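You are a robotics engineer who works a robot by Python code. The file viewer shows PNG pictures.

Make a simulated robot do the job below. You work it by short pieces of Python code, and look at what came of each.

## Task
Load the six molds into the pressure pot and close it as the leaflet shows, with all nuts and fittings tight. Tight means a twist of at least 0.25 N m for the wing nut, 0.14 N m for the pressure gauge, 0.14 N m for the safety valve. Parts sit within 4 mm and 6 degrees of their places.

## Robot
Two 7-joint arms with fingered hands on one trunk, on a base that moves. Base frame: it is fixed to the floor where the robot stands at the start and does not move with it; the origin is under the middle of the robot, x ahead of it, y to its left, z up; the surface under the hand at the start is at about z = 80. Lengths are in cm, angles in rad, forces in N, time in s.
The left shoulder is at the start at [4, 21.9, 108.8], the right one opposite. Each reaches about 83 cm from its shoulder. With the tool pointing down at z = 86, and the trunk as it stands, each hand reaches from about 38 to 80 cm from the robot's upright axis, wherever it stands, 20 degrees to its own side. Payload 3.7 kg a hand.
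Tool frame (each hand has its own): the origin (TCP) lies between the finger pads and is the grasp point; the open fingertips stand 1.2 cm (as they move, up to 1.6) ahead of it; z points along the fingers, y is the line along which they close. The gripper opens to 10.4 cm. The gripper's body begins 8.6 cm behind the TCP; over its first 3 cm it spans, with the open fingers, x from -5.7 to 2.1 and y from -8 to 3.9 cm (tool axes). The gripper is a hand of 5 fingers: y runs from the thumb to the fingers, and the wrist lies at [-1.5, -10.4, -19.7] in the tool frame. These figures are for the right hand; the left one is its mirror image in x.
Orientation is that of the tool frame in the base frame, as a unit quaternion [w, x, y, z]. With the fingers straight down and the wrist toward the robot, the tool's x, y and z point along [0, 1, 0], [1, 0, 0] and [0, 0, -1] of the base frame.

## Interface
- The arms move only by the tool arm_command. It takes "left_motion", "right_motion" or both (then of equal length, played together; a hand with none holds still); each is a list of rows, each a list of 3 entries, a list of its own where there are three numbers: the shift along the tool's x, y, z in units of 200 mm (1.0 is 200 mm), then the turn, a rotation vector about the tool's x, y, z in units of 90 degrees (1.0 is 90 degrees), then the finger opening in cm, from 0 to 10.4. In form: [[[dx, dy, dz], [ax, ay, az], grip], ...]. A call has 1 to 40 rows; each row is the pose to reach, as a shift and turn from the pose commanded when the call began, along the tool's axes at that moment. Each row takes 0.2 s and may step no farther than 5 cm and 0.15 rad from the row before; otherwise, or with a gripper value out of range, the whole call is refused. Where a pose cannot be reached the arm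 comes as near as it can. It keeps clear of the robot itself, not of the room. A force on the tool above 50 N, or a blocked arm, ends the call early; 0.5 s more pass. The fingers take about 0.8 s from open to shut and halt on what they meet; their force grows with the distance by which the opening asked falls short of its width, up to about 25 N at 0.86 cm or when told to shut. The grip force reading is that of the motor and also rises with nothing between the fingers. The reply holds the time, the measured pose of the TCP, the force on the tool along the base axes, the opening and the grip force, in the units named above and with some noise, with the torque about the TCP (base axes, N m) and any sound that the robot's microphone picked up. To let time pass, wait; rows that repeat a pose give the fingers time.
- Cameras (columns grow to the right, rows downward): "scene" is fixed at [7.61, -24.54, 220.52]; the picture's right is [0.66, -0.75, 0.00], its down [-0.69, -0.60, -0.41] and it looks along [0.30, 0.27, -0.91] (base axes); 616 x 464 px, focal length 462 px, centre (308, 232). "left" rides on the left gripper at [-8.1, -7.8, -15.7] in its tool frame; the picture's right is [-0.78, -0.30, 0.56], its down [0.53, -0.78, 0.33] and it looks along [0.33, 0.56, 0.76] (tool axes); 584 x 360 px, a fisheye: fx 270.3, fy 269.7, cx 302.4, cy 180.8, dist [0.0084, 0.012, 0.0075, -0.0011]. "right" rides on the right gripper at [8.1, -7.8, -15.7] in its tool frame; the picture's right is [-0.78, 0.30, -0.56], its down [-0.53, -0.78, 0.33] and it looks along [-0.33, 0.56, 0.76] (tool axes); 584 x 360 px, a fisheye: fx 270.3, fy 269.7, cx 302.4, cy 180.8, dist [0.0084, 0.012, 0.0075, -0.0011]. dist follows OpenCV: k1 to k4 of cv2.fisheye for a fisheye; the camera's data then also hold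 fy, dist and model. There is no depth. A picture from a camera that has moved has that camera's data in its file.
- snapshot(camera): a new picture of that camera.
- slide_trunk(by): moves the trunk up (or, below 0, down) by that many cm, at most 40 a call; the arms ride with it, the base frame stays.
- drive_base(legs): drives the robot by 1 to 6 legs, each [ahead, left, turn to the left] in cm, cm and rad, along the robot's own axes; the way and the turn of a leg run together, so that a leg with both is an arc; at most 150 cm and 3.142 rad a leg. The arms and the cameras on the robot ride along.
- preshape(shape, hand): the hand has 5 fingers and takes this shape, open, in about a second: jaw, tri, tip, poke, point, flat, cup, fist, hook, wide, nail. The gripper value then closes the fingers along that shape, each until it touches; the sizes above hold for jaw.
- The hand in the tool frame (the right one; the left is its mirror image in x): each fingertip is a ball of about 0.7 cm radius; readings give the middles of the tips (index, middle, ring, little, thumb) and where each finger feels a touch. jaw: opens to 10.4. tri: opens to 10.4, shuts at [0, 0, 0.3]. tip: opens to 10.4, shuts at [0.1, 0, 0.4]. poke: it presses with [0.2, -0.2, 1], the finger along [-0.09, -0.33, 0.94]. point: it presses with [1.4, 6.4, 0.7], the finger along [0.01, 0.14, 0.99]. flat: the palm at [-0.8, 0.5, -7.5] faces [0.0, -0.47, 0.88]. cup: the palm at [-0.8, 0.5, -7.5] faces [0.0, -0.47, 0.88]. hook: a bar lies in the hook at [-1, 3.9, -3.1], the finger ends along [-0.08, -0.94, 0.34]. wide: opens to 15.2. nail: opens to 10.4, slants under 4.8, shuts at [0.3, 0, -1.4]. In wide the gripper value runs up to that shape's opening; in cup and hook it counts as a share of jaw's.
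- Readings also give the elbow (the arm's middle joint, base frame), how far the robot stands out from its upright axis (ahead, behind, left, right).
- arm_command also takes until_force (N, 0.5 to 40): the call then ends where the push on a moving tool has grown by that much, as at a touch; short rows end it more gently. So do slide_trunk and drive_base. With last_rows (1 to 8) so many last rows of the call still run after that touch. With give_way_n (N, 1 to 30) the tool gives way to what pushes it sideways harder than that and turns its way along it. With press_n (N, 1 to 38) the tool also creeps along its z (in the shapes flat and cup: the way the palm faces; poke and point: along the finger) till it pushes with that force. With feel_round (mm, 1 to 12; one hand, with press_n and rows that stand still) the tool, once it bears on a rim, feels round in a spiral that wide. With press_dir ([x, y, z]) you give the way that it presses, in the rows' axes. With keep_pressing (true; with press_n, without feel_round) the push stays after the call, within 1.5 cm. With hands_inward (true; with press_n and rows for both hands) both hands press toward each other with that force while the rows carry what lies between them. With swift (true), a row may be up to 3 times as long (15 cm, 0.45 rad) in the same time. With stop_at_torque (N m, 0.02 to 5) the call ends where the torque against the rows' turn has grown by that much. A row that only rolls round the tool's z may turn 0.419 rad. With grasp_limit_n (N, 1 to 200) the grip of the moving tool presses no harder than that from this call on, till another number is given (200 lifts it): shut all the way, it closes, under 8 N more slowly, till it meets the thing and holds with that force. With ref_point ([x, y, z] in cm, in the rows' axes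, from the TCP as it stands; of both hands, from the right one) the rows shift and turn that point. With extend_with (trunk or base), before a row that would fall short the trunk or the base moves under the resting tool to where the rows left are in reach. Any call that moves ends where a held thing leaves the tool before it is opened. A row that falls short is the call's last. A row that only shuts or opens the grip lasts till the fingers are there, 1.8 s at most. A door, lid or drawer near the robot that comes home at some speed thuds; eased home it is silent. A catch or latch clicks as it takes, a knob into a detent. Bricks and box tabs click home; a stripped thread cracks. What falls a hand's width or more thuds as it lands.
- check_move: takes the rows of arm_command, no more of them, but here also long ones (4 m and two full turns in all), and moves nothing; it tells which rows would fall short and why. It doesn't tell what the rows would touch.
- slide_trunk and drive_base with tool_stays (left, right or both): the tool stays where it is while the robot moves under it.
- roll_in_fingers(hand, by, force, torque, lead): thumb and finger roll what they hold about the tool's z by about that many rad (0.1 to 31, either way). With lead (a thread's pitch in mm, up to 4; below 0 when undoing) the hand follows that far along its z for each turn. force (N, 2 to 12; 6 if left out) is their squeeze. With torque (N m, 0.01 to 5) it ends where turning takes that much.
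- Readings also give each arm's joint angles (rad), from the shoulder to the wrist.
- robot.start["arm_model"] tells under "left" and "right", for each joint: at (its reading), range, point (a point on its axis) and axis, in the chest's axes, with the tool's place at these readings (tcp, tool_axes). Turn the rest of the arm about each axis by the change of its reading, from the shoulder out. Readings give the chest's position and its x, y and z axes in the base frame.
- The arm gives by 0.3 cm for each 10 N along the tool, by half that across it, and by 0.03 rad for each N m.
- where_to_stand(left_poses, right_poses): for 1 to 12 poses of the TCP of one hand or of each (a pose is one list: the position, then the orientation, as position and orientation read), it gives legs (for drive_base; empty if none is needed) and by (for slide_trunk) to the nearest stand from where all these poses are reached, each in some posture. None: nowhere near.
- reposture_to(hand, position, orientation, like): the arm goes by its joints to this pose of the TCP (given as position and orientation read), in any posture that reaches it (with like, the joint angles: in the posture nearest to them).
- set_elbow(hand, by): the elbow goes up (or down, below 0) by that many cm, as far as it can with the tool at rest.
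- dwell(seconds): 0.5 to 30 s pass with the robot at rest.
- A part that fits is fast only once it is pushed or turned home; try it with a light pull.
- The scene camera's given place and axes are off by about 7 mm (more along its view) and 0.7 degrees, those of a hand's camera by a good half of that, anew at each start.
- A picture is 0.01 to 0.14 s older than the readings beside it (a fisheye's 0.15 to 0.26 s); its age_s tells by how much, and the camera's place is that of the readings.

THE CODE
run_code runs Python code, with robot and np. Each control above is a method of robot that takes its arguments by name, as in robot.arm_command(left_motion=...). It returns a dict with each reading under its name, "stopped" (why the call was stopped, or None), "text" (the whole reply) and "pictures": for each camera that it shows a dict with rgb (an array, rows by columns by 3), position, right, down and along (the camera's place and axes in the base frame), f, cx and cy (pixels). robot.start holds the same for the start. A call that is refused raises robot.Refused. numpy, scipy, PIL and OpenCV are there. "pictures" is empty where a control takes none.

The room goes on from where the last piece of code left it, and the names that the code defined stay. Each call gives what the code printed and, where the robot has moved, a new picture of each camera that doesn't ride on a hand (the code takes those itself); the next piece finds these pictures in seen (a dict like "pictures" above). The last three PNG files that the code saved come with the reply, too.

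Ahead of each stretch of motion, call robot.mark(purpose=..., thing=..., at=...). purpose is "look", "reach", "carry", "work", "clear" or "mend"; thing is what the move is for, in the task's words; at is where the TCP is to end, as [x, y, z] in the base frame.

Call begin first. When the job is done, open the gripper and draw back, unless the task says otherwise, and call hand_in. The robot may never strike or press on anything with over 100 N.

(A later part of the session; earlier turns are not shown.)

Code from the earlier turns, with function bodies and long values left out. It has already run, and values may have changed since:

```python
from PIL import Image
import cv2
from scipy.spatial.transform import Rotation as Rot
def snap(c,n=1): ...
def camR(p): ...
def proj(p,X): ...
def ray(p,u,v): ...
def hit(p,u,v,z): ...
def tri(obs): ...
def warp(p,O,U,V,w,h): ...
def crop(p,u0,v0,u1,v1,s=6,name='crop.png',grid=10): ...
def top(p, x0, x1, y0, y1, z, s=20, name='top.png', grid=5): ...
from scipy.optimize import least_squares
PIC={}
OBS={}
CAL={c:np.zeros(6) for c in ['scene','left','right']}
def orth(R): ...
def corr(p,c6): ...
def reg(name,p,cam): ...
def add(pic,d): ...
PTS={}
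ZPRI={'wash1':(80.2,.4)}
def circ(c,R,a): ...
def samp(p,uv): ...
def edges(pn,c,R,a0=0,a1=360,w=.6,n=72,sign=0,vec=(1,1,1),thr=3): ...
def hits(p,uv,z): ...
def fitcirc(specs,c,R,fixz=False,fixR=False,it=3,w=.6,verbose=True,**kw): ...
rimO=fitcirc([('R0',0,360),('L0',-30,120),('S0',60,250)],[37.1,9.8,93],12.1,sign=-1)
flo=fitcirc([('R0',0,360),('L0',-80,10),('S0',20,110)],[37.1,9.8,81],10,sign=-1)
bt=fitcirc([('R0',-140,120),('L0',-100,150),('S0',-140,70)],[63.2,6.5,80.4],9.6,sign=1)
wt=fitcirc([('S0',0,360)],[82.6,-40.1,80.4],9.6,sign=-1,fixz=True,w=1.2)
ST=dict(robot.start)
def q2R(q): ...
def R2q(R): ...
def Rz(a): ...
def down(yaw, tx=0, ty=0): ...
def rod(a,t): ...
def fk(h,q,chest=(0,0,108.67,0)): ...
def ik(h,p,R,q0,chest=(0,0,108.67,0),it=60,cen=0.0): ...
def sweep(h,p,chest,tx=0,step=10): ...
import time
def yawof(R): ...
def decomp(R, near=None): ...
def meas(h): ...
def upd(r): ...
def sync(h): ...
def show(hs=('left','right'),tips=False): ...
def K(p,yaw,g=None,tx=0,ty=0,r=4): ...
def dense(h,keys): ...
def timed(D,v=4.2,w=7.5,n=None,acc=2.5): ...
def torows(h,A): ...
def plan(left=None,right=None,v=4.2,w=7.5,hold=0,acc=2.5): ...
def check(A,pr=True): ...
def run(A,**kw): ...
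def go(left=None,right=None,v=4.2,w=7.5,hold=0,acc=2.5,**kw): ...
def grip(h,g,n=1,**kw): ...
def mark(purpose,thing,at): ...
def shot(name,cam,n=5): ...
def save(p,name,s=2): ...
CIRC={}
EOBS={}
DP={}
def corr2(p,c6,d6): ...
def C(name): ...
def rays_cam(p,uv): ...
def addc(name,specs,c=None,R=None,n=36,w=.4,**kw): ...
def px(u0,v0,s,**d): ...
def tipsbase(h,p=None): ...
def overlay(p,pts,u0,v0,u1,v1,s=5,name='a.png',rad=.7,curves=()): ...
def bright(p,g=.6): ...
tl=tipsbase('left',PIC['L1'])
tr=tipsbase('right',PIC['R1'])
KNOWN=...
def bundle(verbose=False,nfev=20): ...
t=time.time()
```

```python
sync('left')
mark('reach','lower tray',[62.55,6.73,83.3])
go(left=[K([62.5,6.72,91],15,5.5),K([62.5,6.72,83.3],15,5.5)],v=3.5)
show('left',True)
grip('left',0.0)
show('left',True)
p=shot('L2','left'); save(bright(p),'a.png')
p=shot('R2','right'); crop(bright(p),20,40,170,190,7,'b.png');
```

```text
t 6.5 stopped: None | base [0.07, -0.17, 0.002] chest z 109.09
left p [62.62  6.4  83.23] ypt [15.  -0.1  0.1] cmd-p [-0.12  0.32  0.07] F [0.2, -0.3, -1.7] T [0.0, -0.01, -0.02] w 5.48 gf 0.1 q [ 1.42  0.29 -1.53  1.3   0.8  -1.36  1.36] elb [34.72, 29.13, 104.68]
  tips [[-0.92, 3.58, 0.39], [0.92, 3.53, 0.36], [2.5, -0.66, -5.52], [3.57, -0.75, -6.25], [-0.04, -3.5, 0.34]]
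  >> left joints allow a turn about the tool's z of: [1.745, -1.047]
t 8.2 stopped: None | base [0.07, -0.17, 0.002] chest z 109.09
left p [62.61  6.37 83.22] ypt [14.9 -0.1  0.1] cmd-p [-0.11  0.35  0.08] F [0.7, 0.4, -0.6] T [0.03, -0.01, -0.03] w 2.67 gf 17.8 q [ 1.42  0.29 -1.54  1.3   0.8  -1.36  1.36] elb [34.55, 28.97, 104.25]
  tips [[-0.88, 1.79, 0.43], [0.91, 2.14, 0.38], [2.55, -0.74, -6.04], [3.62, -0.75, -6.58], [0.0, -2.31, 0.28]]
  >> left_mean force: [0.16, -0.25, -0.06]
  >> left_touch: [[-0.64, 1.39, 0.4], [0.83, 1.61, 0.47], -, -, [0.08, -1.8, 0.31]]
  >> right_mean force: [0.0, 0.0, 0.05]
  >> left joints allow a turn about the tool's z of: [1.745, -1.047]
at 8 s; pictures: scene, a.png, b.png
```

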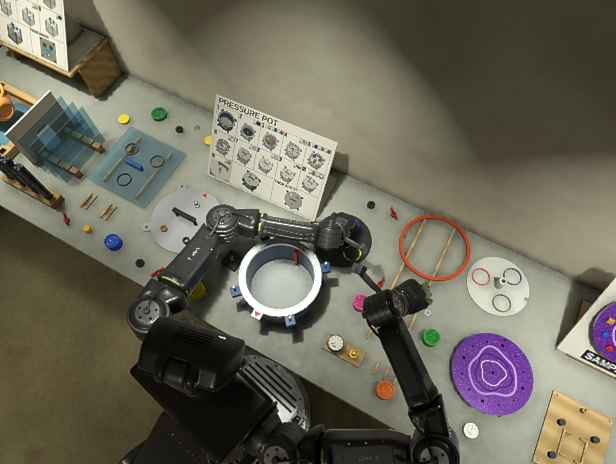

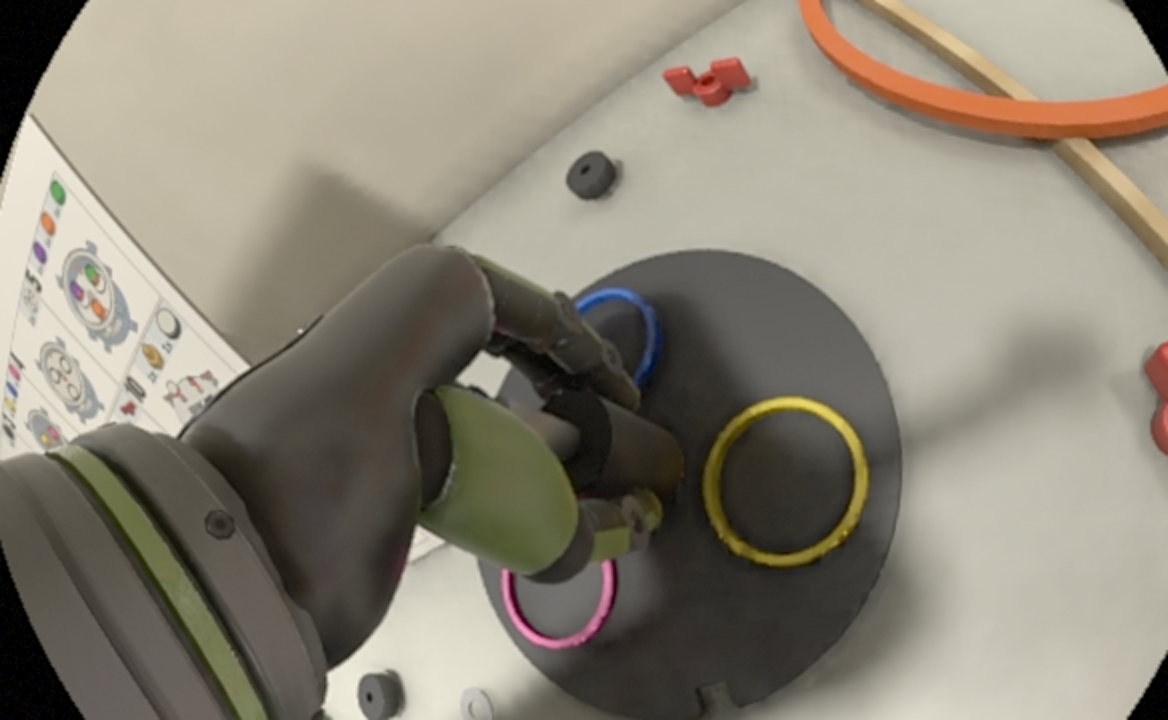

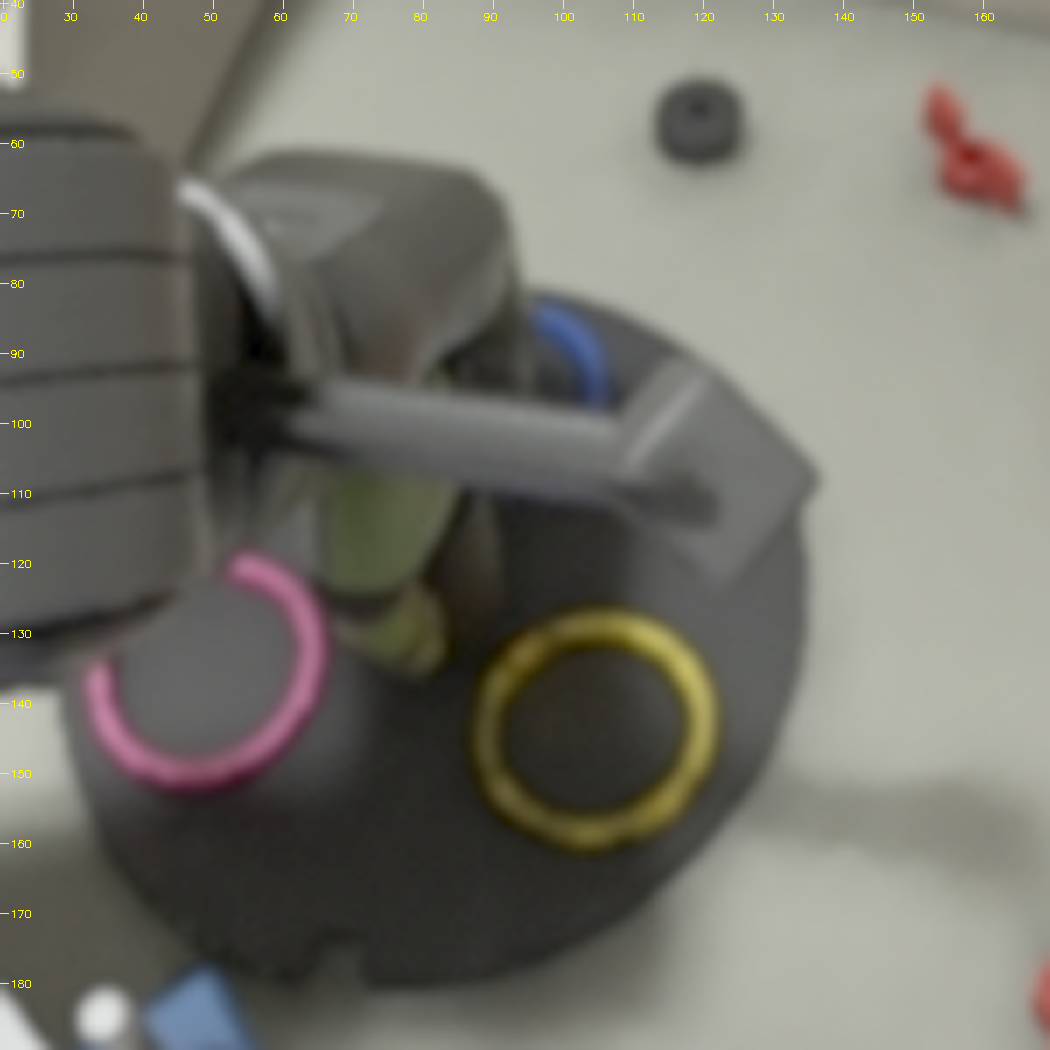

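```python
p=C('L2')
c,R=fitcirc([('L2',-170,-10)],[62.3,6.4,80.8],9.72,fixz=True,fixR=True,sign=1)
for k,vec in(('cPink',(1,0,0)),('cYel',(1,1,0))):
    c2,R2=fitcirc([('L2',0,360) if k=='cYel' else ('L2',90,270)],CIRC[k][0]+[-.2,-.3,0],2.95,fixz=True,w=.5,sign=-1,vec=vec); d=c2-c; print(k,np.hypot(*d[:2]),np.degrees(np.arctan2(d[1],d[0])))
t,Rt=meas('left'); print('in tool',(c-t)@Rt)
sync('left')
A=plan(left=[K([62.5,6.4,103.5],15,0,r=4),K([36.62,10.02,103.5],-164,0)],v=4)
if check(A):
    mark('carry','lower tray',[36.6,10,103.5])
    run(A); show('left',True)
    p=shot('L3','left'); save(bright(p,.8),'a.png')
    p=shot('R3','right'); save(bright(p,.8),'b.png')
    p=shot('S3','scene'); crop(p,215,195,375,345,7,'c.png')
```

```text
circle [62.44  6.6  80.8 ] 9.72 n 69 med px 0.18
circle [58.74 10.75 81.43] 2.84 n 74 med px 0.12
cPink 5.56915272320342 131.70374213740536
circle [60.7   1.05 81.37] 2.81 n 74 med px 0.21
cYel 5.81245927909851 -107.489990479789
in tool [ 0.26 -0.11  2.42]
31 rows; every row is in reach
left fingertips at the last pose, as now bent (base frame): [[34.6, 10.5, 103.1], [34.8, 8.7, 103.1], [37.9, 7.9, 109.5], [38.2, 6.9, 110.1], [38.8, 10.7, 103.2]]
t 14.9 stopped: None | base [0.07, -0.17, 0.002] chest z 108.65
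left p [ 36.59  10.13 103.51] ypt [-163.6    0.     0.3] cmd-p [ 0.03 -0.11 -0.01] F [1.0, 0.3, -1.8] T [0.04, -0.01, 0.01] w 2.34 gf 25.5 q [ 1.72  0.5  -1.31  1.56  2.39 -1.94 -1.52] elb [32.4, 35.13, 113.64]
  tips [[-0.89, 1.74, 0.42], [0.86, 1.96, 0.4], [2.54, -0.57, -6.65], [3.64, -0.48, -7.05], [0.0, -2.31, 0.28]]
  >> left_touch: [[-0.72, 1.41, 0.44], [0.76, 1.73, 0.43], -, -, [0.14, -1.77, 0.27]]
  >> left joints allow a turn about the tool's z of: [1.396, -5.061]
at 15 s; pictures: scene, a.png, b.png, c.png
```

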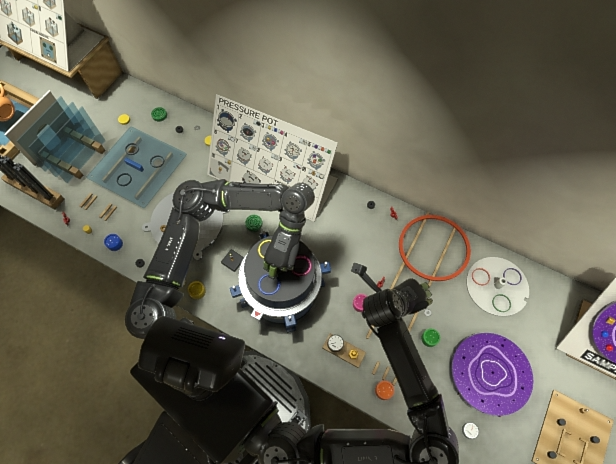

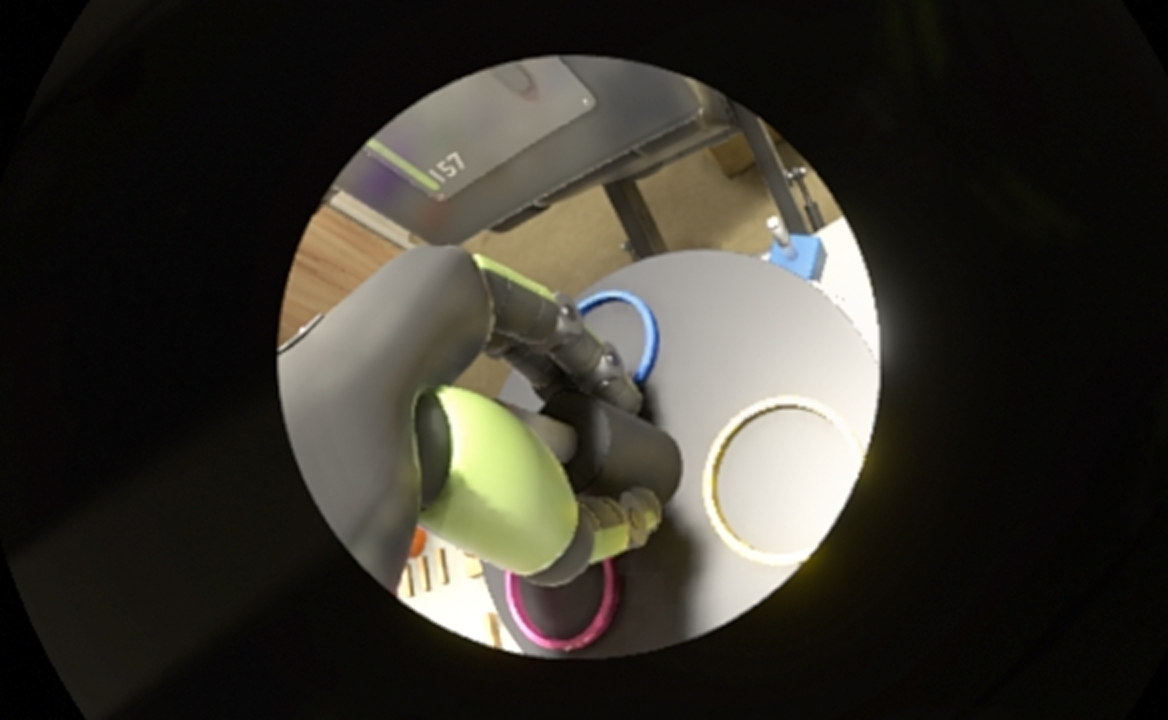

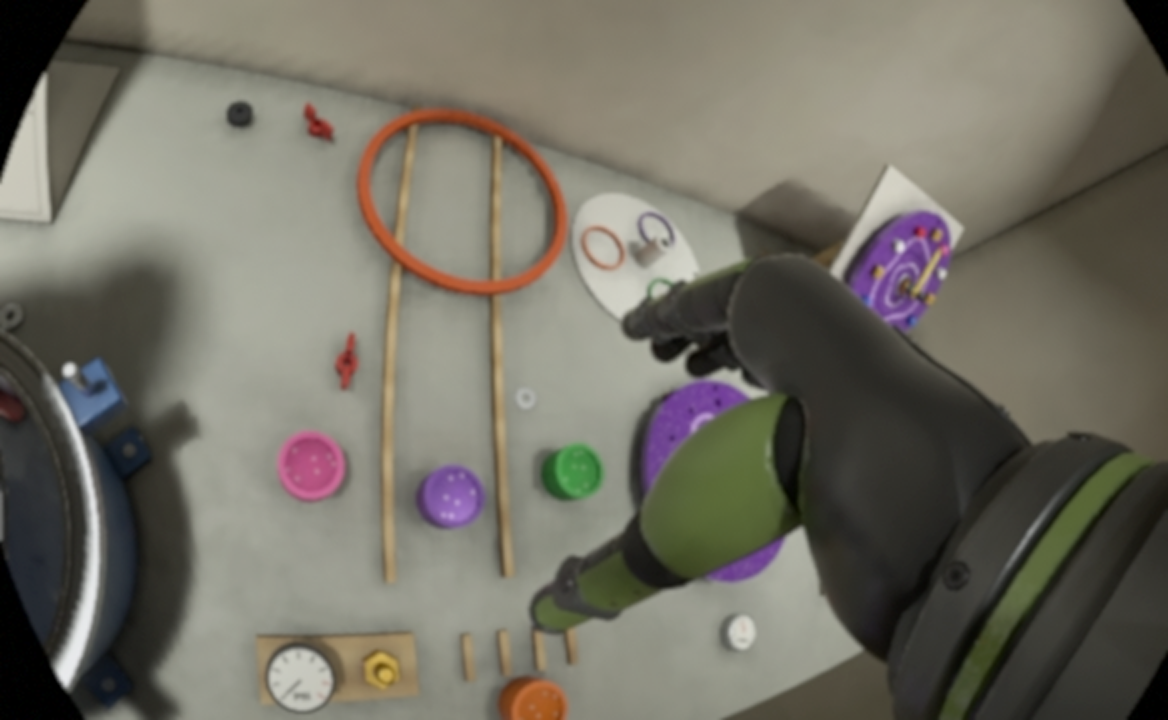

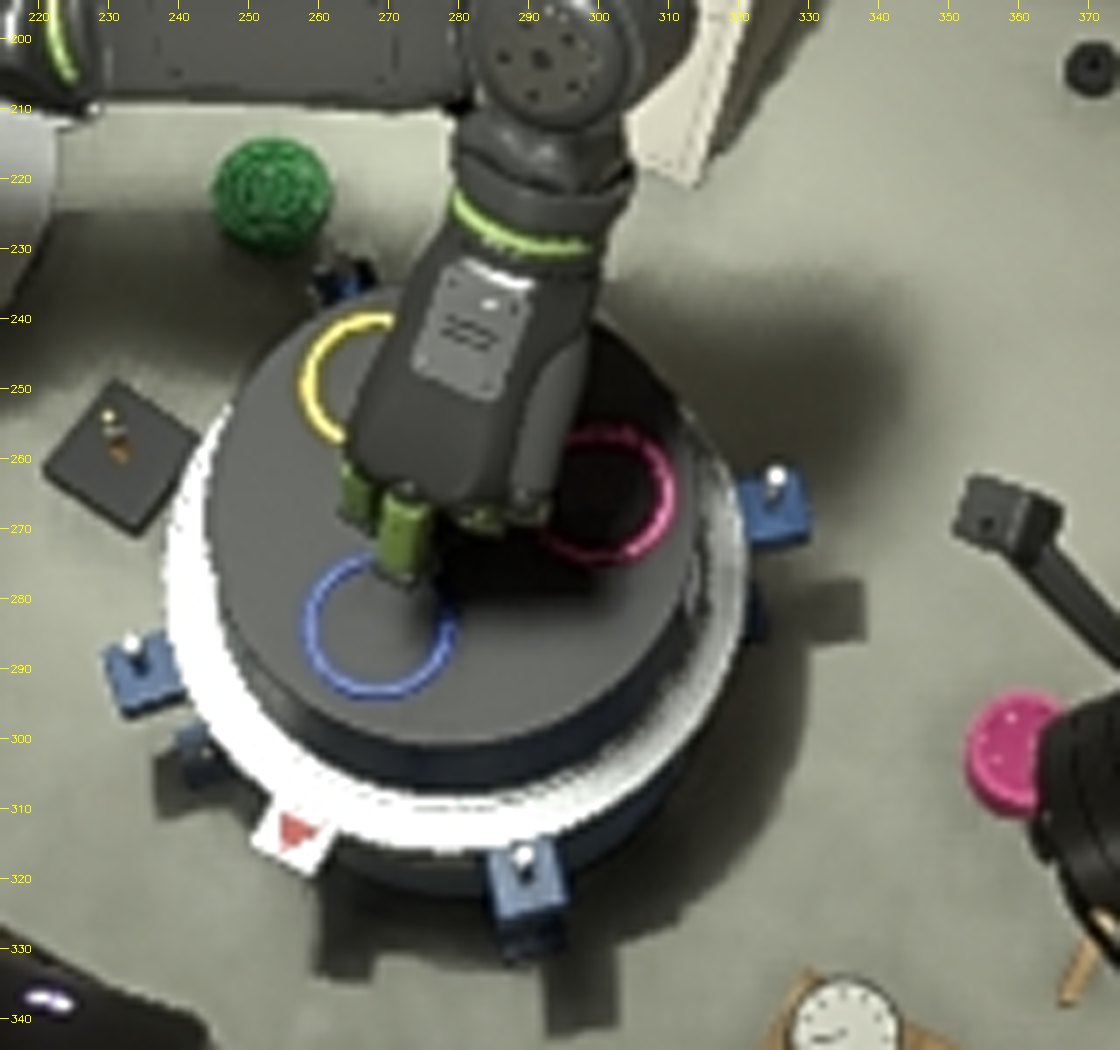

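```python
add('L2',{k:(x/2-.5+0,y/2-.5) for k,(x,y) in dict().items()})
a=crop(bright(C('L2')),270,20,400,110,6,None); b=crop(bright(C('L2')),170,320,260,360,8,None); c=crop(C('L3'),360,90,440,160,10,None)
W=np.zeros((1250,1500,3),np.uint8); W[:540,:780]=a; W[560:880,:720]=b; W[550:1250,700:1500]=c; Image.fromarray(W).save('a.png')
for k in ['puckF','wnA','puckN','wash1']: print(k,proj(C('L2'),PTS[k]))
print('sNL',proj(C('L3'),PTS['sNL']))
def ridge(p,c,R,a0,a1,vec,w=.6,n=36):
    out=[]; rs=np.linspace(-w,w,41); vec=np.array(vec,float)
    for a in np.radians(np.linspace(a0,a1,n,endpoint=False)):
        X=np.stack([c[0]+(R+rs)*np.cos(a),c[1]+(R+rs)*np.sin(a),np.full(41,c[2])],-1); uv=proj(p,X)
        s=samp(p,uv)@vec; s=s-np.linspace(s[:3].mean(),s[-3:].mean(),41)
        if s.max()<12: continue
        ww=np.clip(s-.4*s.max(),0,None); out.append((uv*ww[:,None]).sum(0)/ww.sum())
    return np.array(out).reshape(-1,2)
def fitpose(items,p0,R0_,prior=(1,1,1,.1,.1,.1),verbose=True):
    # items: (picture, uv array, centre in object frame, radius, weight)
    E=[(p,np.array([ray(p,*q) for q in uv]),np.array(c,float),R,w) for p,uv,c,R,w in items if len(uv)]
    def res(x,det=False):
        t=p0+x[:3]; Rm=Rot.from_rotvec(x[3:]).as_matrix()@R0_; o=[]
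        for p,d,c,R,w in E:
            oo=(p['position']-t)@Rm; dd=d@Rm; s=(c[2]-oo[2])/dd[:,2]; X=oo+dd*s[:,None]
            o.append((np.hypot(X[:,0]-c[0],X[:,1]-c[1])-R)/s*p['f']*w)
        if det: return [(len(e),round(float(np.median(e)),2),round(float(np.median(np.abs(e))),2)) for e in o]
        return np.concatenate(o+[x/np.array(prior)*.4])
    s=least_squares(res,np.zeros(6),loss='cauchy',f_scale=.5)
    if verbose: print(res(s.x,True))
    return p0+s.x[:3],Rot.from_rotvec(s.x[3:]).as_matrix()@R0_
def ypr(R):
    z=R[:,2]; return np.round([np.degrees(np.arctan2(R[1,0],R[0,0])),np.degrees(z[0]),np.degrees(z[1])],2)
RINGS={'pink':(-60,(1,-1,0)),'yel':(60,(.5,.5,-1)),'blue':(180,(-1,0,1))}
def trayitems(pn,t,Rm,rims,rings,sign,rr=2.7,zr=.55,RG=RINGS):
    p=C(pn); it=[]
    for a0,a1,sg in rims: it.append((p,edges(p,t,9.72,a0,a1,sign=sg,w=.7),(0,0,0),9.72,1))
    for k,a0,a1 in rings:
        a,vec=RG[k]; c=np.array([5.8*np.cos(np.radians(a)),5.8*np.sin(np.radians(a)),zr])
        it.append((p,ridge(p,t+Rm@c,rr,a0,a1,vec),c,rr,1))
    return it
t0=np.array([62.44,6.6,80.8]); t1,Rm=fitpose(trayitems('L2',t0,Rz(192),[(-170,-10,1)],[('yel',0,360),('pink',100,270),('blue',-100,0)],1),t0,Rz(192))
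tt,Rt=PIC['L2']['tool']; print('L2',t1,ypr(Rm),'in tool',(t1-tt)@Rt)
tt3,Rt3=PIC['L3']['tool']; t0=tt3+Rt3@((t1-tt)@Rt); R0_=Rt3@Rt.T@Rm; print('pred',t0,ypr(R0_))
iL=trayitems('L3',t0,R0_,[(110,175,0)],[('pink',-80,90),('blue',80,180),('yel',160,380)],0)
iS=trayitems('S3',t0,R0_,[(150,260,-1)],[('pink',-130,10),('blue',90,300),('yel',60,160)],0)
for nm,it in(('L',iL),('S',iS),('both',iL+iS)):
    t,Rm2=fitpose(it,t0,R0_,prior=(1,1,.1,.02,.02,.1)); print(nm,t,ypr(Rm2))
```

```text
puckF [290.    86.16]
wnA [353.09  42.26]
puckN [231.77 325.28]
wash1 [234.81 357.58]
sNL [383.88 113.3 ]
[(66, 0.21, 0.21), (36, -0.44, 0.44), (36, -0.29, 0.29), (36, -0.4, 0.4)]
L2 [62.56  6.59 80.59] [-168.37    0.43    0.03] in tool [0.23 0.   2.63]
pred [ 36.66   9.9  100.88] [13.12 -0.61  0.09]
[(72, 0.27, 0.38), (24, -0.24, 0.24), (36, -0.26, 0.26), (27, -3.08, 3.08)]
L [ 36.55   9.99 100.84] [12.15  0.15 -3.09]
[(67, -0.07, 0.13), (36, 0.01, 0.03), (36, 0.12, 0.13), (36, 0.04, 0.06)]
S [37.14 10.35 99.43] [13.52 -0.29 -1.54]
[(72, 0.2, 0.31), (24, -1.67, 1.67), (36, -0.04, 0.22), (27, -2.73, 2.73), (67, -0.26, 0.27), (36, 0.11, 0.18), (36, -0.09, 0.82), (36, -0.8, 0.8)]
both [ 36.71  10.08 101.08] [12.31  0.1  -2.31]
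at 15 s; pictures: a.png
```

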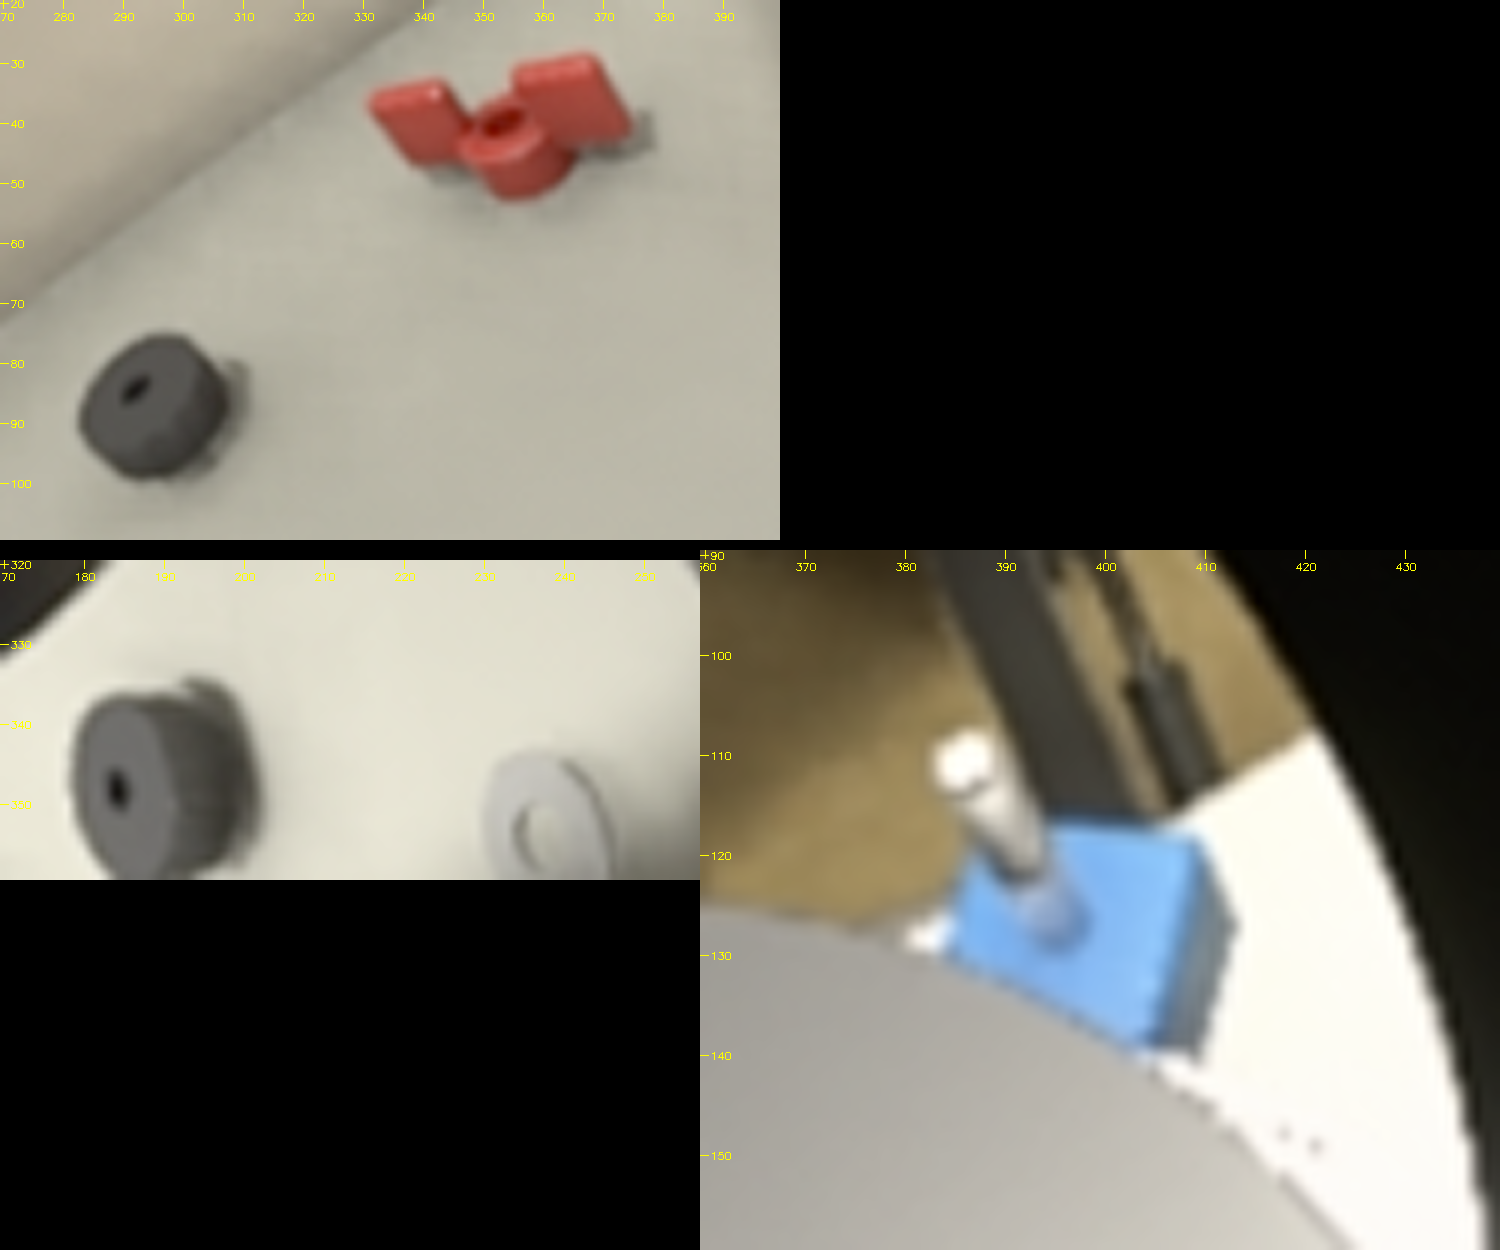

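```python
OBS['wash1']['R1']=OBS['puckN'].pop('R1'); PTS.pop('puckN')
add('L2',dict(puckF=(292.1,84.3),wnA=(353.2,39.7),puckN=(184.2,348.1),wash1=(237.6,353.3)))
add('L3',dict(sNL=(386.2,110.9)))
add('S3',px(215,195,7,sFR=(776,476),sNL=(131,644),sNR=(523,855)))
OBS['wnA'].pop('L0'); OBS['wnA'].pop('S0')
addc('gaskO',[('L2',80,190)],sign=-1,vec=(1,-1,0),w=.5) if False else None
bundle(['pinT','puckN','puckF','wash1','wnA','sFL','sFR','sNL','sNR','rimO','floor','btray'])
t0=np.array([62.44,6.6,80.8]); t1,Rm=fitpose(trayitems('L2',t0,Rz(192),[(-170,-10,1)],[('yel',0,360),('pink',100,270),('blue',-100,0)],1),t0,Rz(192))
tt,Rt=PIC['L2']['tool']; print('L2',t1,ypr(Rm),'in tool',(t1-tt)@Rt)
tt3,Rt3=PIC['L3']['tool']; t0=tt3+Rt3@((t1-tt)@Rt); R0_=Rt3@Rt.T@Rm; print('pred',t0,ypr(R0_))
iL=trayitems('L3',t0,R0_,[(140,175,0)],[('pink',-80,90),('blue',80,180)],0)
p=C('L3'); cy=t0+R0_@np.array([2.9,5.02,.55]); iL.append((p,edges(p,cy,2.85,160,330,sign=-1,w=.25),(2.9,5.02,.55),2.85,1))
iS=trayitems('S3',t0,R0_,[(150,260,-1)],[('pink',-130,10),('blue',90,300),('yel',60,160)],0)
for nm,it in(('L',iL),('S',iS),('both',iL+iS)):
    t,Rm2=fitpose(it,t0,R0_,prior=(1,1,.05,.01,.01,.1)); print(nm,t,ypr(Rm2))
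a=cv2.addWeighted(bright(PIC['L2'])['rgb'],.5,PIC['L3']['rgb'],.5,0); crop(dict(rgb=a),220,100,460,345,5,'a.png');
```

```text
puckF [78.67  7.45 81.56] sd [0.13 0.08 0.16] {'S0': [0.1, 0.1], 'L0': [-0.2, 0.2], 'R0': [0.0, 0.1], 'L1': [0.3, -0.1], 'R1': [-0.2, 0.1], 'L2': [-0.2, -0.1]}
pinT [62.68  6.75 88.95] sd [0.08 0.06 0.13] {'S0': [0.0, 0.1], 'L0': [-0.1, -0.1], 'R0': [-0.0, 0.0], 'L1': [-0.0, -0.0]}
wash1 [52.63 17.1  80.34] sd [0.08 0.07 0.12] {'L0': [-0.1, -0.0], 'R0': [-0.1, 0.6], 'L1': [0.0, -0.9], 'R1': [0.1, 0.1], 'L2': [-0.2, 0.4]}
puckN [52.56 24.2  81.76] sd [0.09 0.08 0.14] {'S0': [-0.0, -0.0], 'L0': [-0.1, -0.0], 'R0': [0.0, 0.0], 'L2': [0.0, 0.0]}
sFL [42.82 21.93 97.15] sd [0.08 0.07 0.17] {'L0': [0.1, 0.1], 'R0': [0.1, -0.1]}
sFR [47.21  1.98 97.04] sd [0.07 0.06 0.12] {'L0': [0.1, -0.1], 'R0': [-0.3, 0.1], 'R1': [0.1, -0.2], 'S3': [0.1, 0.1]}
wnA [81.04 -0.35 81.12] sd [0.25 0.08 0.25] {'L1': [0.4, -0.1], 'R1': [-0.6, -1.6], 'L2': [0.2, 0.2]}
sNL [25.   16.7  97.22] sd [0.09 0.07 0.17] {'S0': [-0.1, 0.0], 'R0': [-0.2, 0.1], 'L3': [-0.1, 0.2], 'S3': [-0.0, -0.1]}
sNR [28.85 -0.72 97.3 ] sd [0.08 0.08 0.2 ] {'S0': [-0.1, 0.0], 'R0': [-0.0, 0.0], 'S3': [0.1, -0.0]}
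rimO [36.6  10.1  94.11 11.95] sd [0.06 0.06 0.13 0.04] {'S0': (0.04, 0.15), 'L0': (-0.11, 0.15), 'R0': (-0.07, 0.14), 'R1': (0.19, 0.19), 'S1': (0.11, 0.19)}
floor [36.61 10.11 81.53  9.94] sd [0.07 0.07 0.26 0.1 ] {'L0': (-0.07, 0.12), 'R0': (0.0, 0.11), 'S1': (0.1, 0.12)}
btray [62.62  6.8  80.61  9.76] sd [0.08 0.06 0.14 0.04] {'S0': (0.06, 0.1), 'L0': (0.01, 0.11), 'R0': (-0.2, 0.2), 'L1': (-0.07, 0.11), 'R1': (0.34, 0.34)}
its 4 [('L1', [-0.1, -1.4]), ('L1', [0.6, 0.2]), ('L1', [-0.7, -1.2]), ('R1', [0.2, 1.2]), ('R1', [0.3, 0.4]), ('R1', [0.0, 1.1]), ('R1', [0.9, -2.3]), ('R1', [-0.3, 0.5])]
scene [0.11 0.16 0.87] [0.86 0.55 0.3 ]
left [-0.1   0.19  0.25] [-0.11  0.2   0.  ]
right [ 0.01  0.21 -0.49] [-0.3  -0.41  0.11]
{'L0': ([-0.01, 0.01, 0.02], [-0.04, -0.05, 0.01]), 'R0': ([-0.0, 0.03, 0.02], [0.09, -0.02, 0.07]), 'L1': ([0.06, -0.04, -0.05], [-0.15, -0.06, -0.1]), 'R1': ([-0.0, 0.0, -0.01], [0.01, 0.06, -0.03]), 'L2': ([-0.07, 0.02, 0.03], [0.1, 0.15, 0.1]), 'L3': ([0.02, -0.03, -0.01], [-0.05, -0.06, 0.05])}
[(67, 0.18, 0.19), (36, -0.47, 0.47), (36, -0.32, 0.32), (36, -0.3, 0.3)]
L2 [62.38  6.72 80.61] [-168.34    0.45   -0.1 ] in tool [ 0.4  -0.14  2.61]
pred [ 36.84   9.78 100.9 ] [13.15 -0.63  0.23]
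[(72, 0.05, 0.09), (23, -0.07, 0.21), (36, -0.2, 0.32), (63, -1.25, 2.01)]
L [ 36.71   9.8  100.74] [11.13  1.64 -3.01]
[(67, -0.02, 0.11), (36, -0.0, 0.02), (36, 0.06, 0.07), (36, 0.04, 0.04)]
S [37.05 10.19 99.96] [13.35 -0.79 -0.73]
[(72, 0.07, 0.13), (23, -0.94, 0.94), (36, -0.19, 0.41), (63, -1.05, 1.99), (67, -0.18, 0.18), (36, -0.03, 0.15), (36, -0.1, 0.47), (36, -0.16, 0.16)]
both [ 36.72   9.94 101.02] [12.65  0.5   0.17]
at 15 s; pictures: a.png
```

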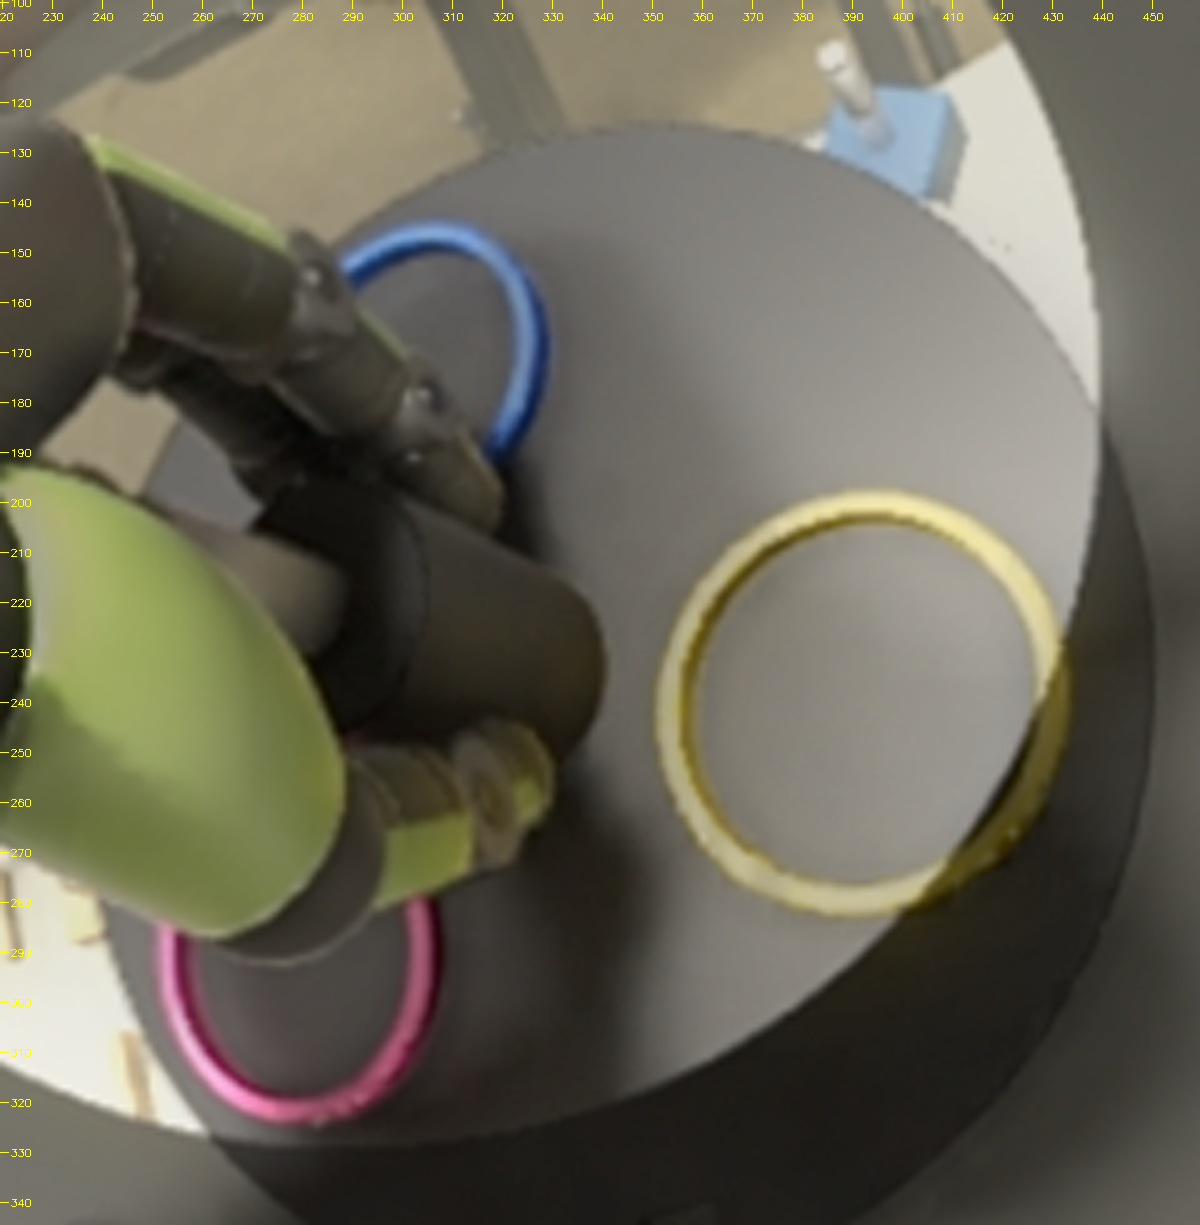

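```python
sync('left'); p0,_=meas('left')
mark('carry','lower tray',[36.5,10.3,84.4])
go(left=[K([p0[0]-.12,p0[1]+.18,97.7],-164,0)],v=3); show('left')
p=shot('S4','scene'); pl=shot('L4','left')
tt4,Rt4=PIC['L4']['tool']; t0=tt4+Rt4@((t1-tt)@Rt); R0_=Rt4@Rt.T@Rm; print('pred',t0,ypr(R0_))
iL=trayitems('L4',t0,R0_,[(140,175,0)],[('pink',-80,90),('blue',80,180)],0)
iS=trayitems('S4',t0,R0_,[(150,260,-1)],[('pink',-130,10),('blue',90,300),('yel',60,160)],0)
for nm,it in(('S',iS),('both',iL+iS)):
    t,Rm2=fitpose(it,t0,R0_,prior=(1,1,.01,.005,.005,.1)); print(nm,t,ypr(Rm2))
crop(p,225,220,335,330,10,'a.png'); save(pl,'b.png')
```

```text
t 16.3 stopped: None | base [0.07, -0.17, 0.002] chest z 108.46
left p [36.44 10.35 97.7 ] ypt [-164.2   -0.1   -0.1] cmd-p [ 0.03 -0.04  0.  ] F [0.3, -0.4, -2.1] T [0.0, -0.01, -0.03] w 2.34 gf 24.9 q [ 1.63  0.53 -1.35  1.63  2.3  -1.87 -1.57] elb [32.09, 36.13, 110.59]
  >> left_touch: [[-0.64, 1.38, 0.4], [0.78, 1.69, 0.47], -, -, [0.06, -1.81, 0.34]]
  >> left joints allow a turn about the tool's z of: [1.571, -5.061]
pred [36.68 10.01 95.09] [12.64 -0.43 -0.07]
[(66, -0.21, 0.21), (35, -0.19, 0.2), (36, 0.44, 0.45), (36, -0.08, 0.08)]
S [36.75 10.16 95.08] [13.3   3.52  0.06]
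[(72, -0.02, 0.09), (36, -1.63, 1.63), (36, 0.07, 0.1), (66, -0.54, 0.54), (35, -0.09, 0.13), (36, 0.4, 0.68), (36, -0.37, 0.52)]
both [36.72 10.23 95.28] [11.62  1.   -2.74]
at 16 s; pictures: scene, a.png, b.png
```

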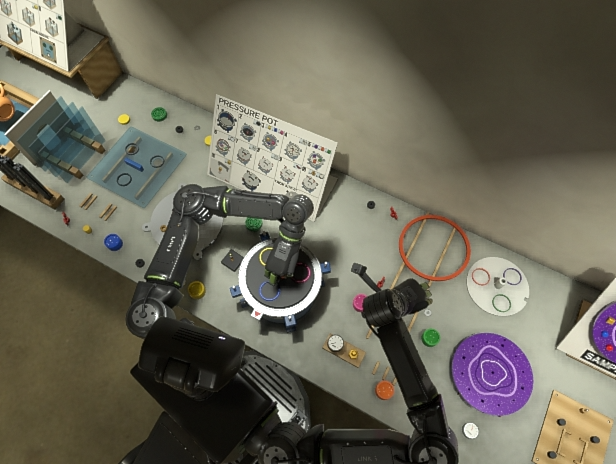

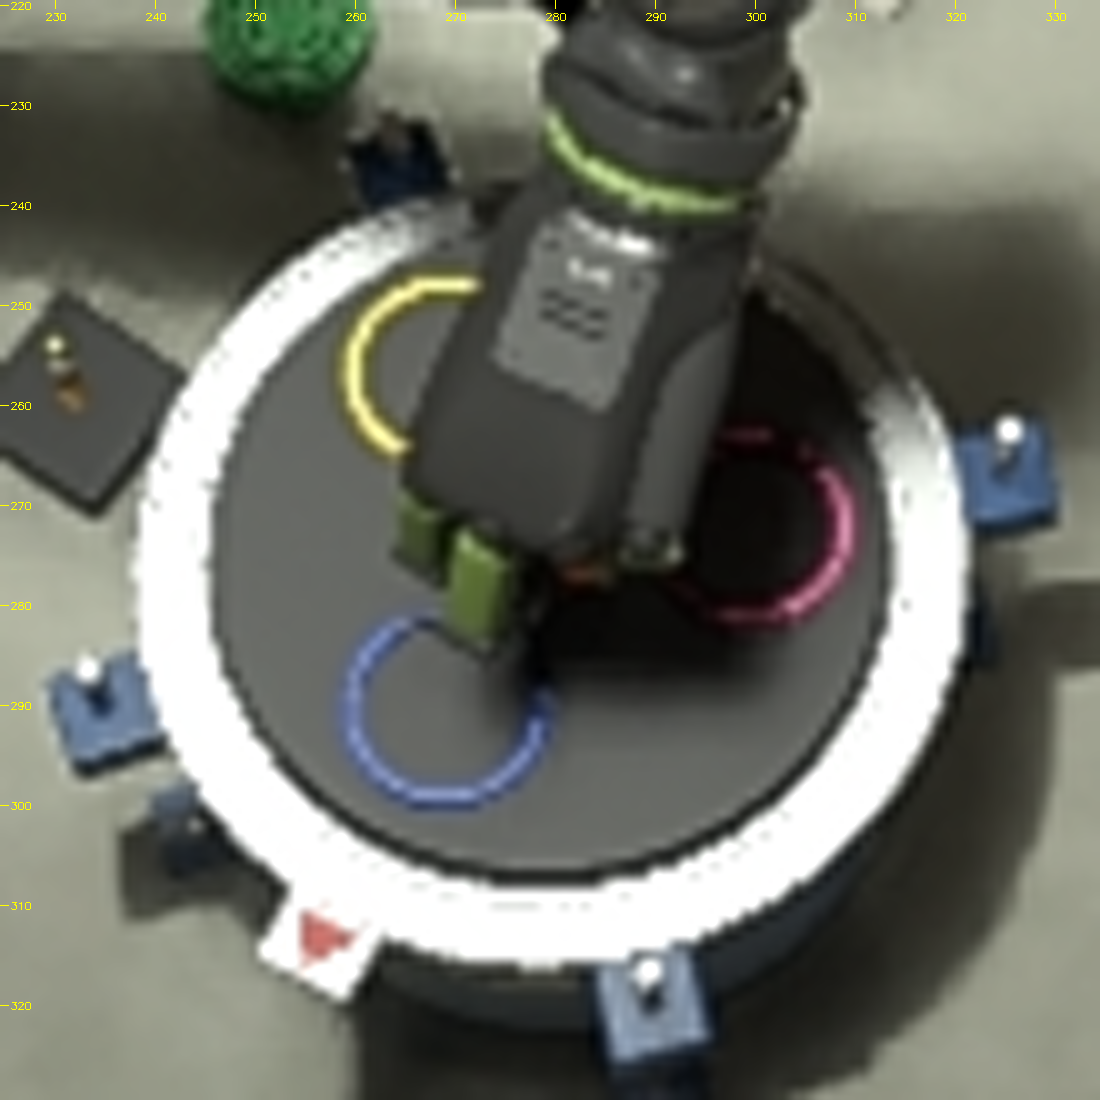

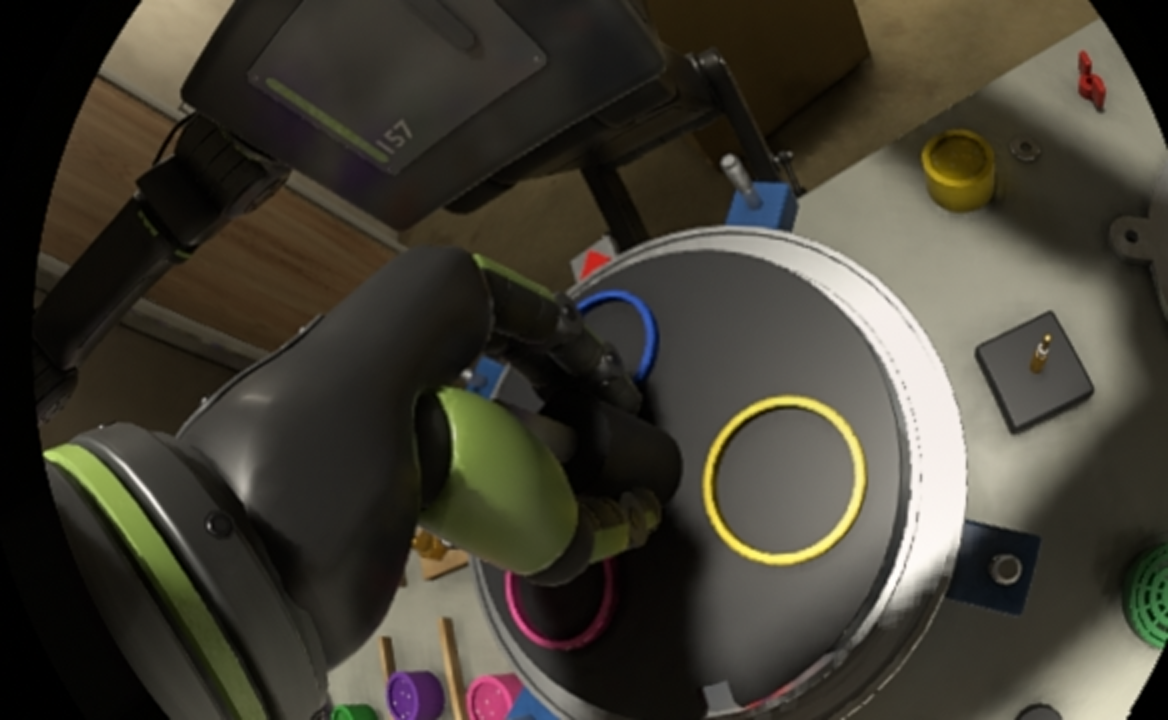

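```python
pl=C('L4')
for k in ['sNL','sFL','dart','plFL','plNL','plNR','lidNR']: print(k,proj(pl,PTS[k]))
crop(bright(pl,.8),340,10,584,190,6,'a.png'); crop(bright(pl,.8),330,180,584,360,6,'b.png')
top(bright(pl,.8),24,50,-3,24,95.1,40,'c.png',1);
```

```text
sNL [359.95  78.06]
sFL [502.99 289.9 ]
dart [523.29 168.71]
plFL [547.05 195.62]
plNL [524.89 154.75]
plNR [486.64 176.38]
lidNR [566.33 116.14]
at 16 s; pictures: a.png, b.png, c.png
```

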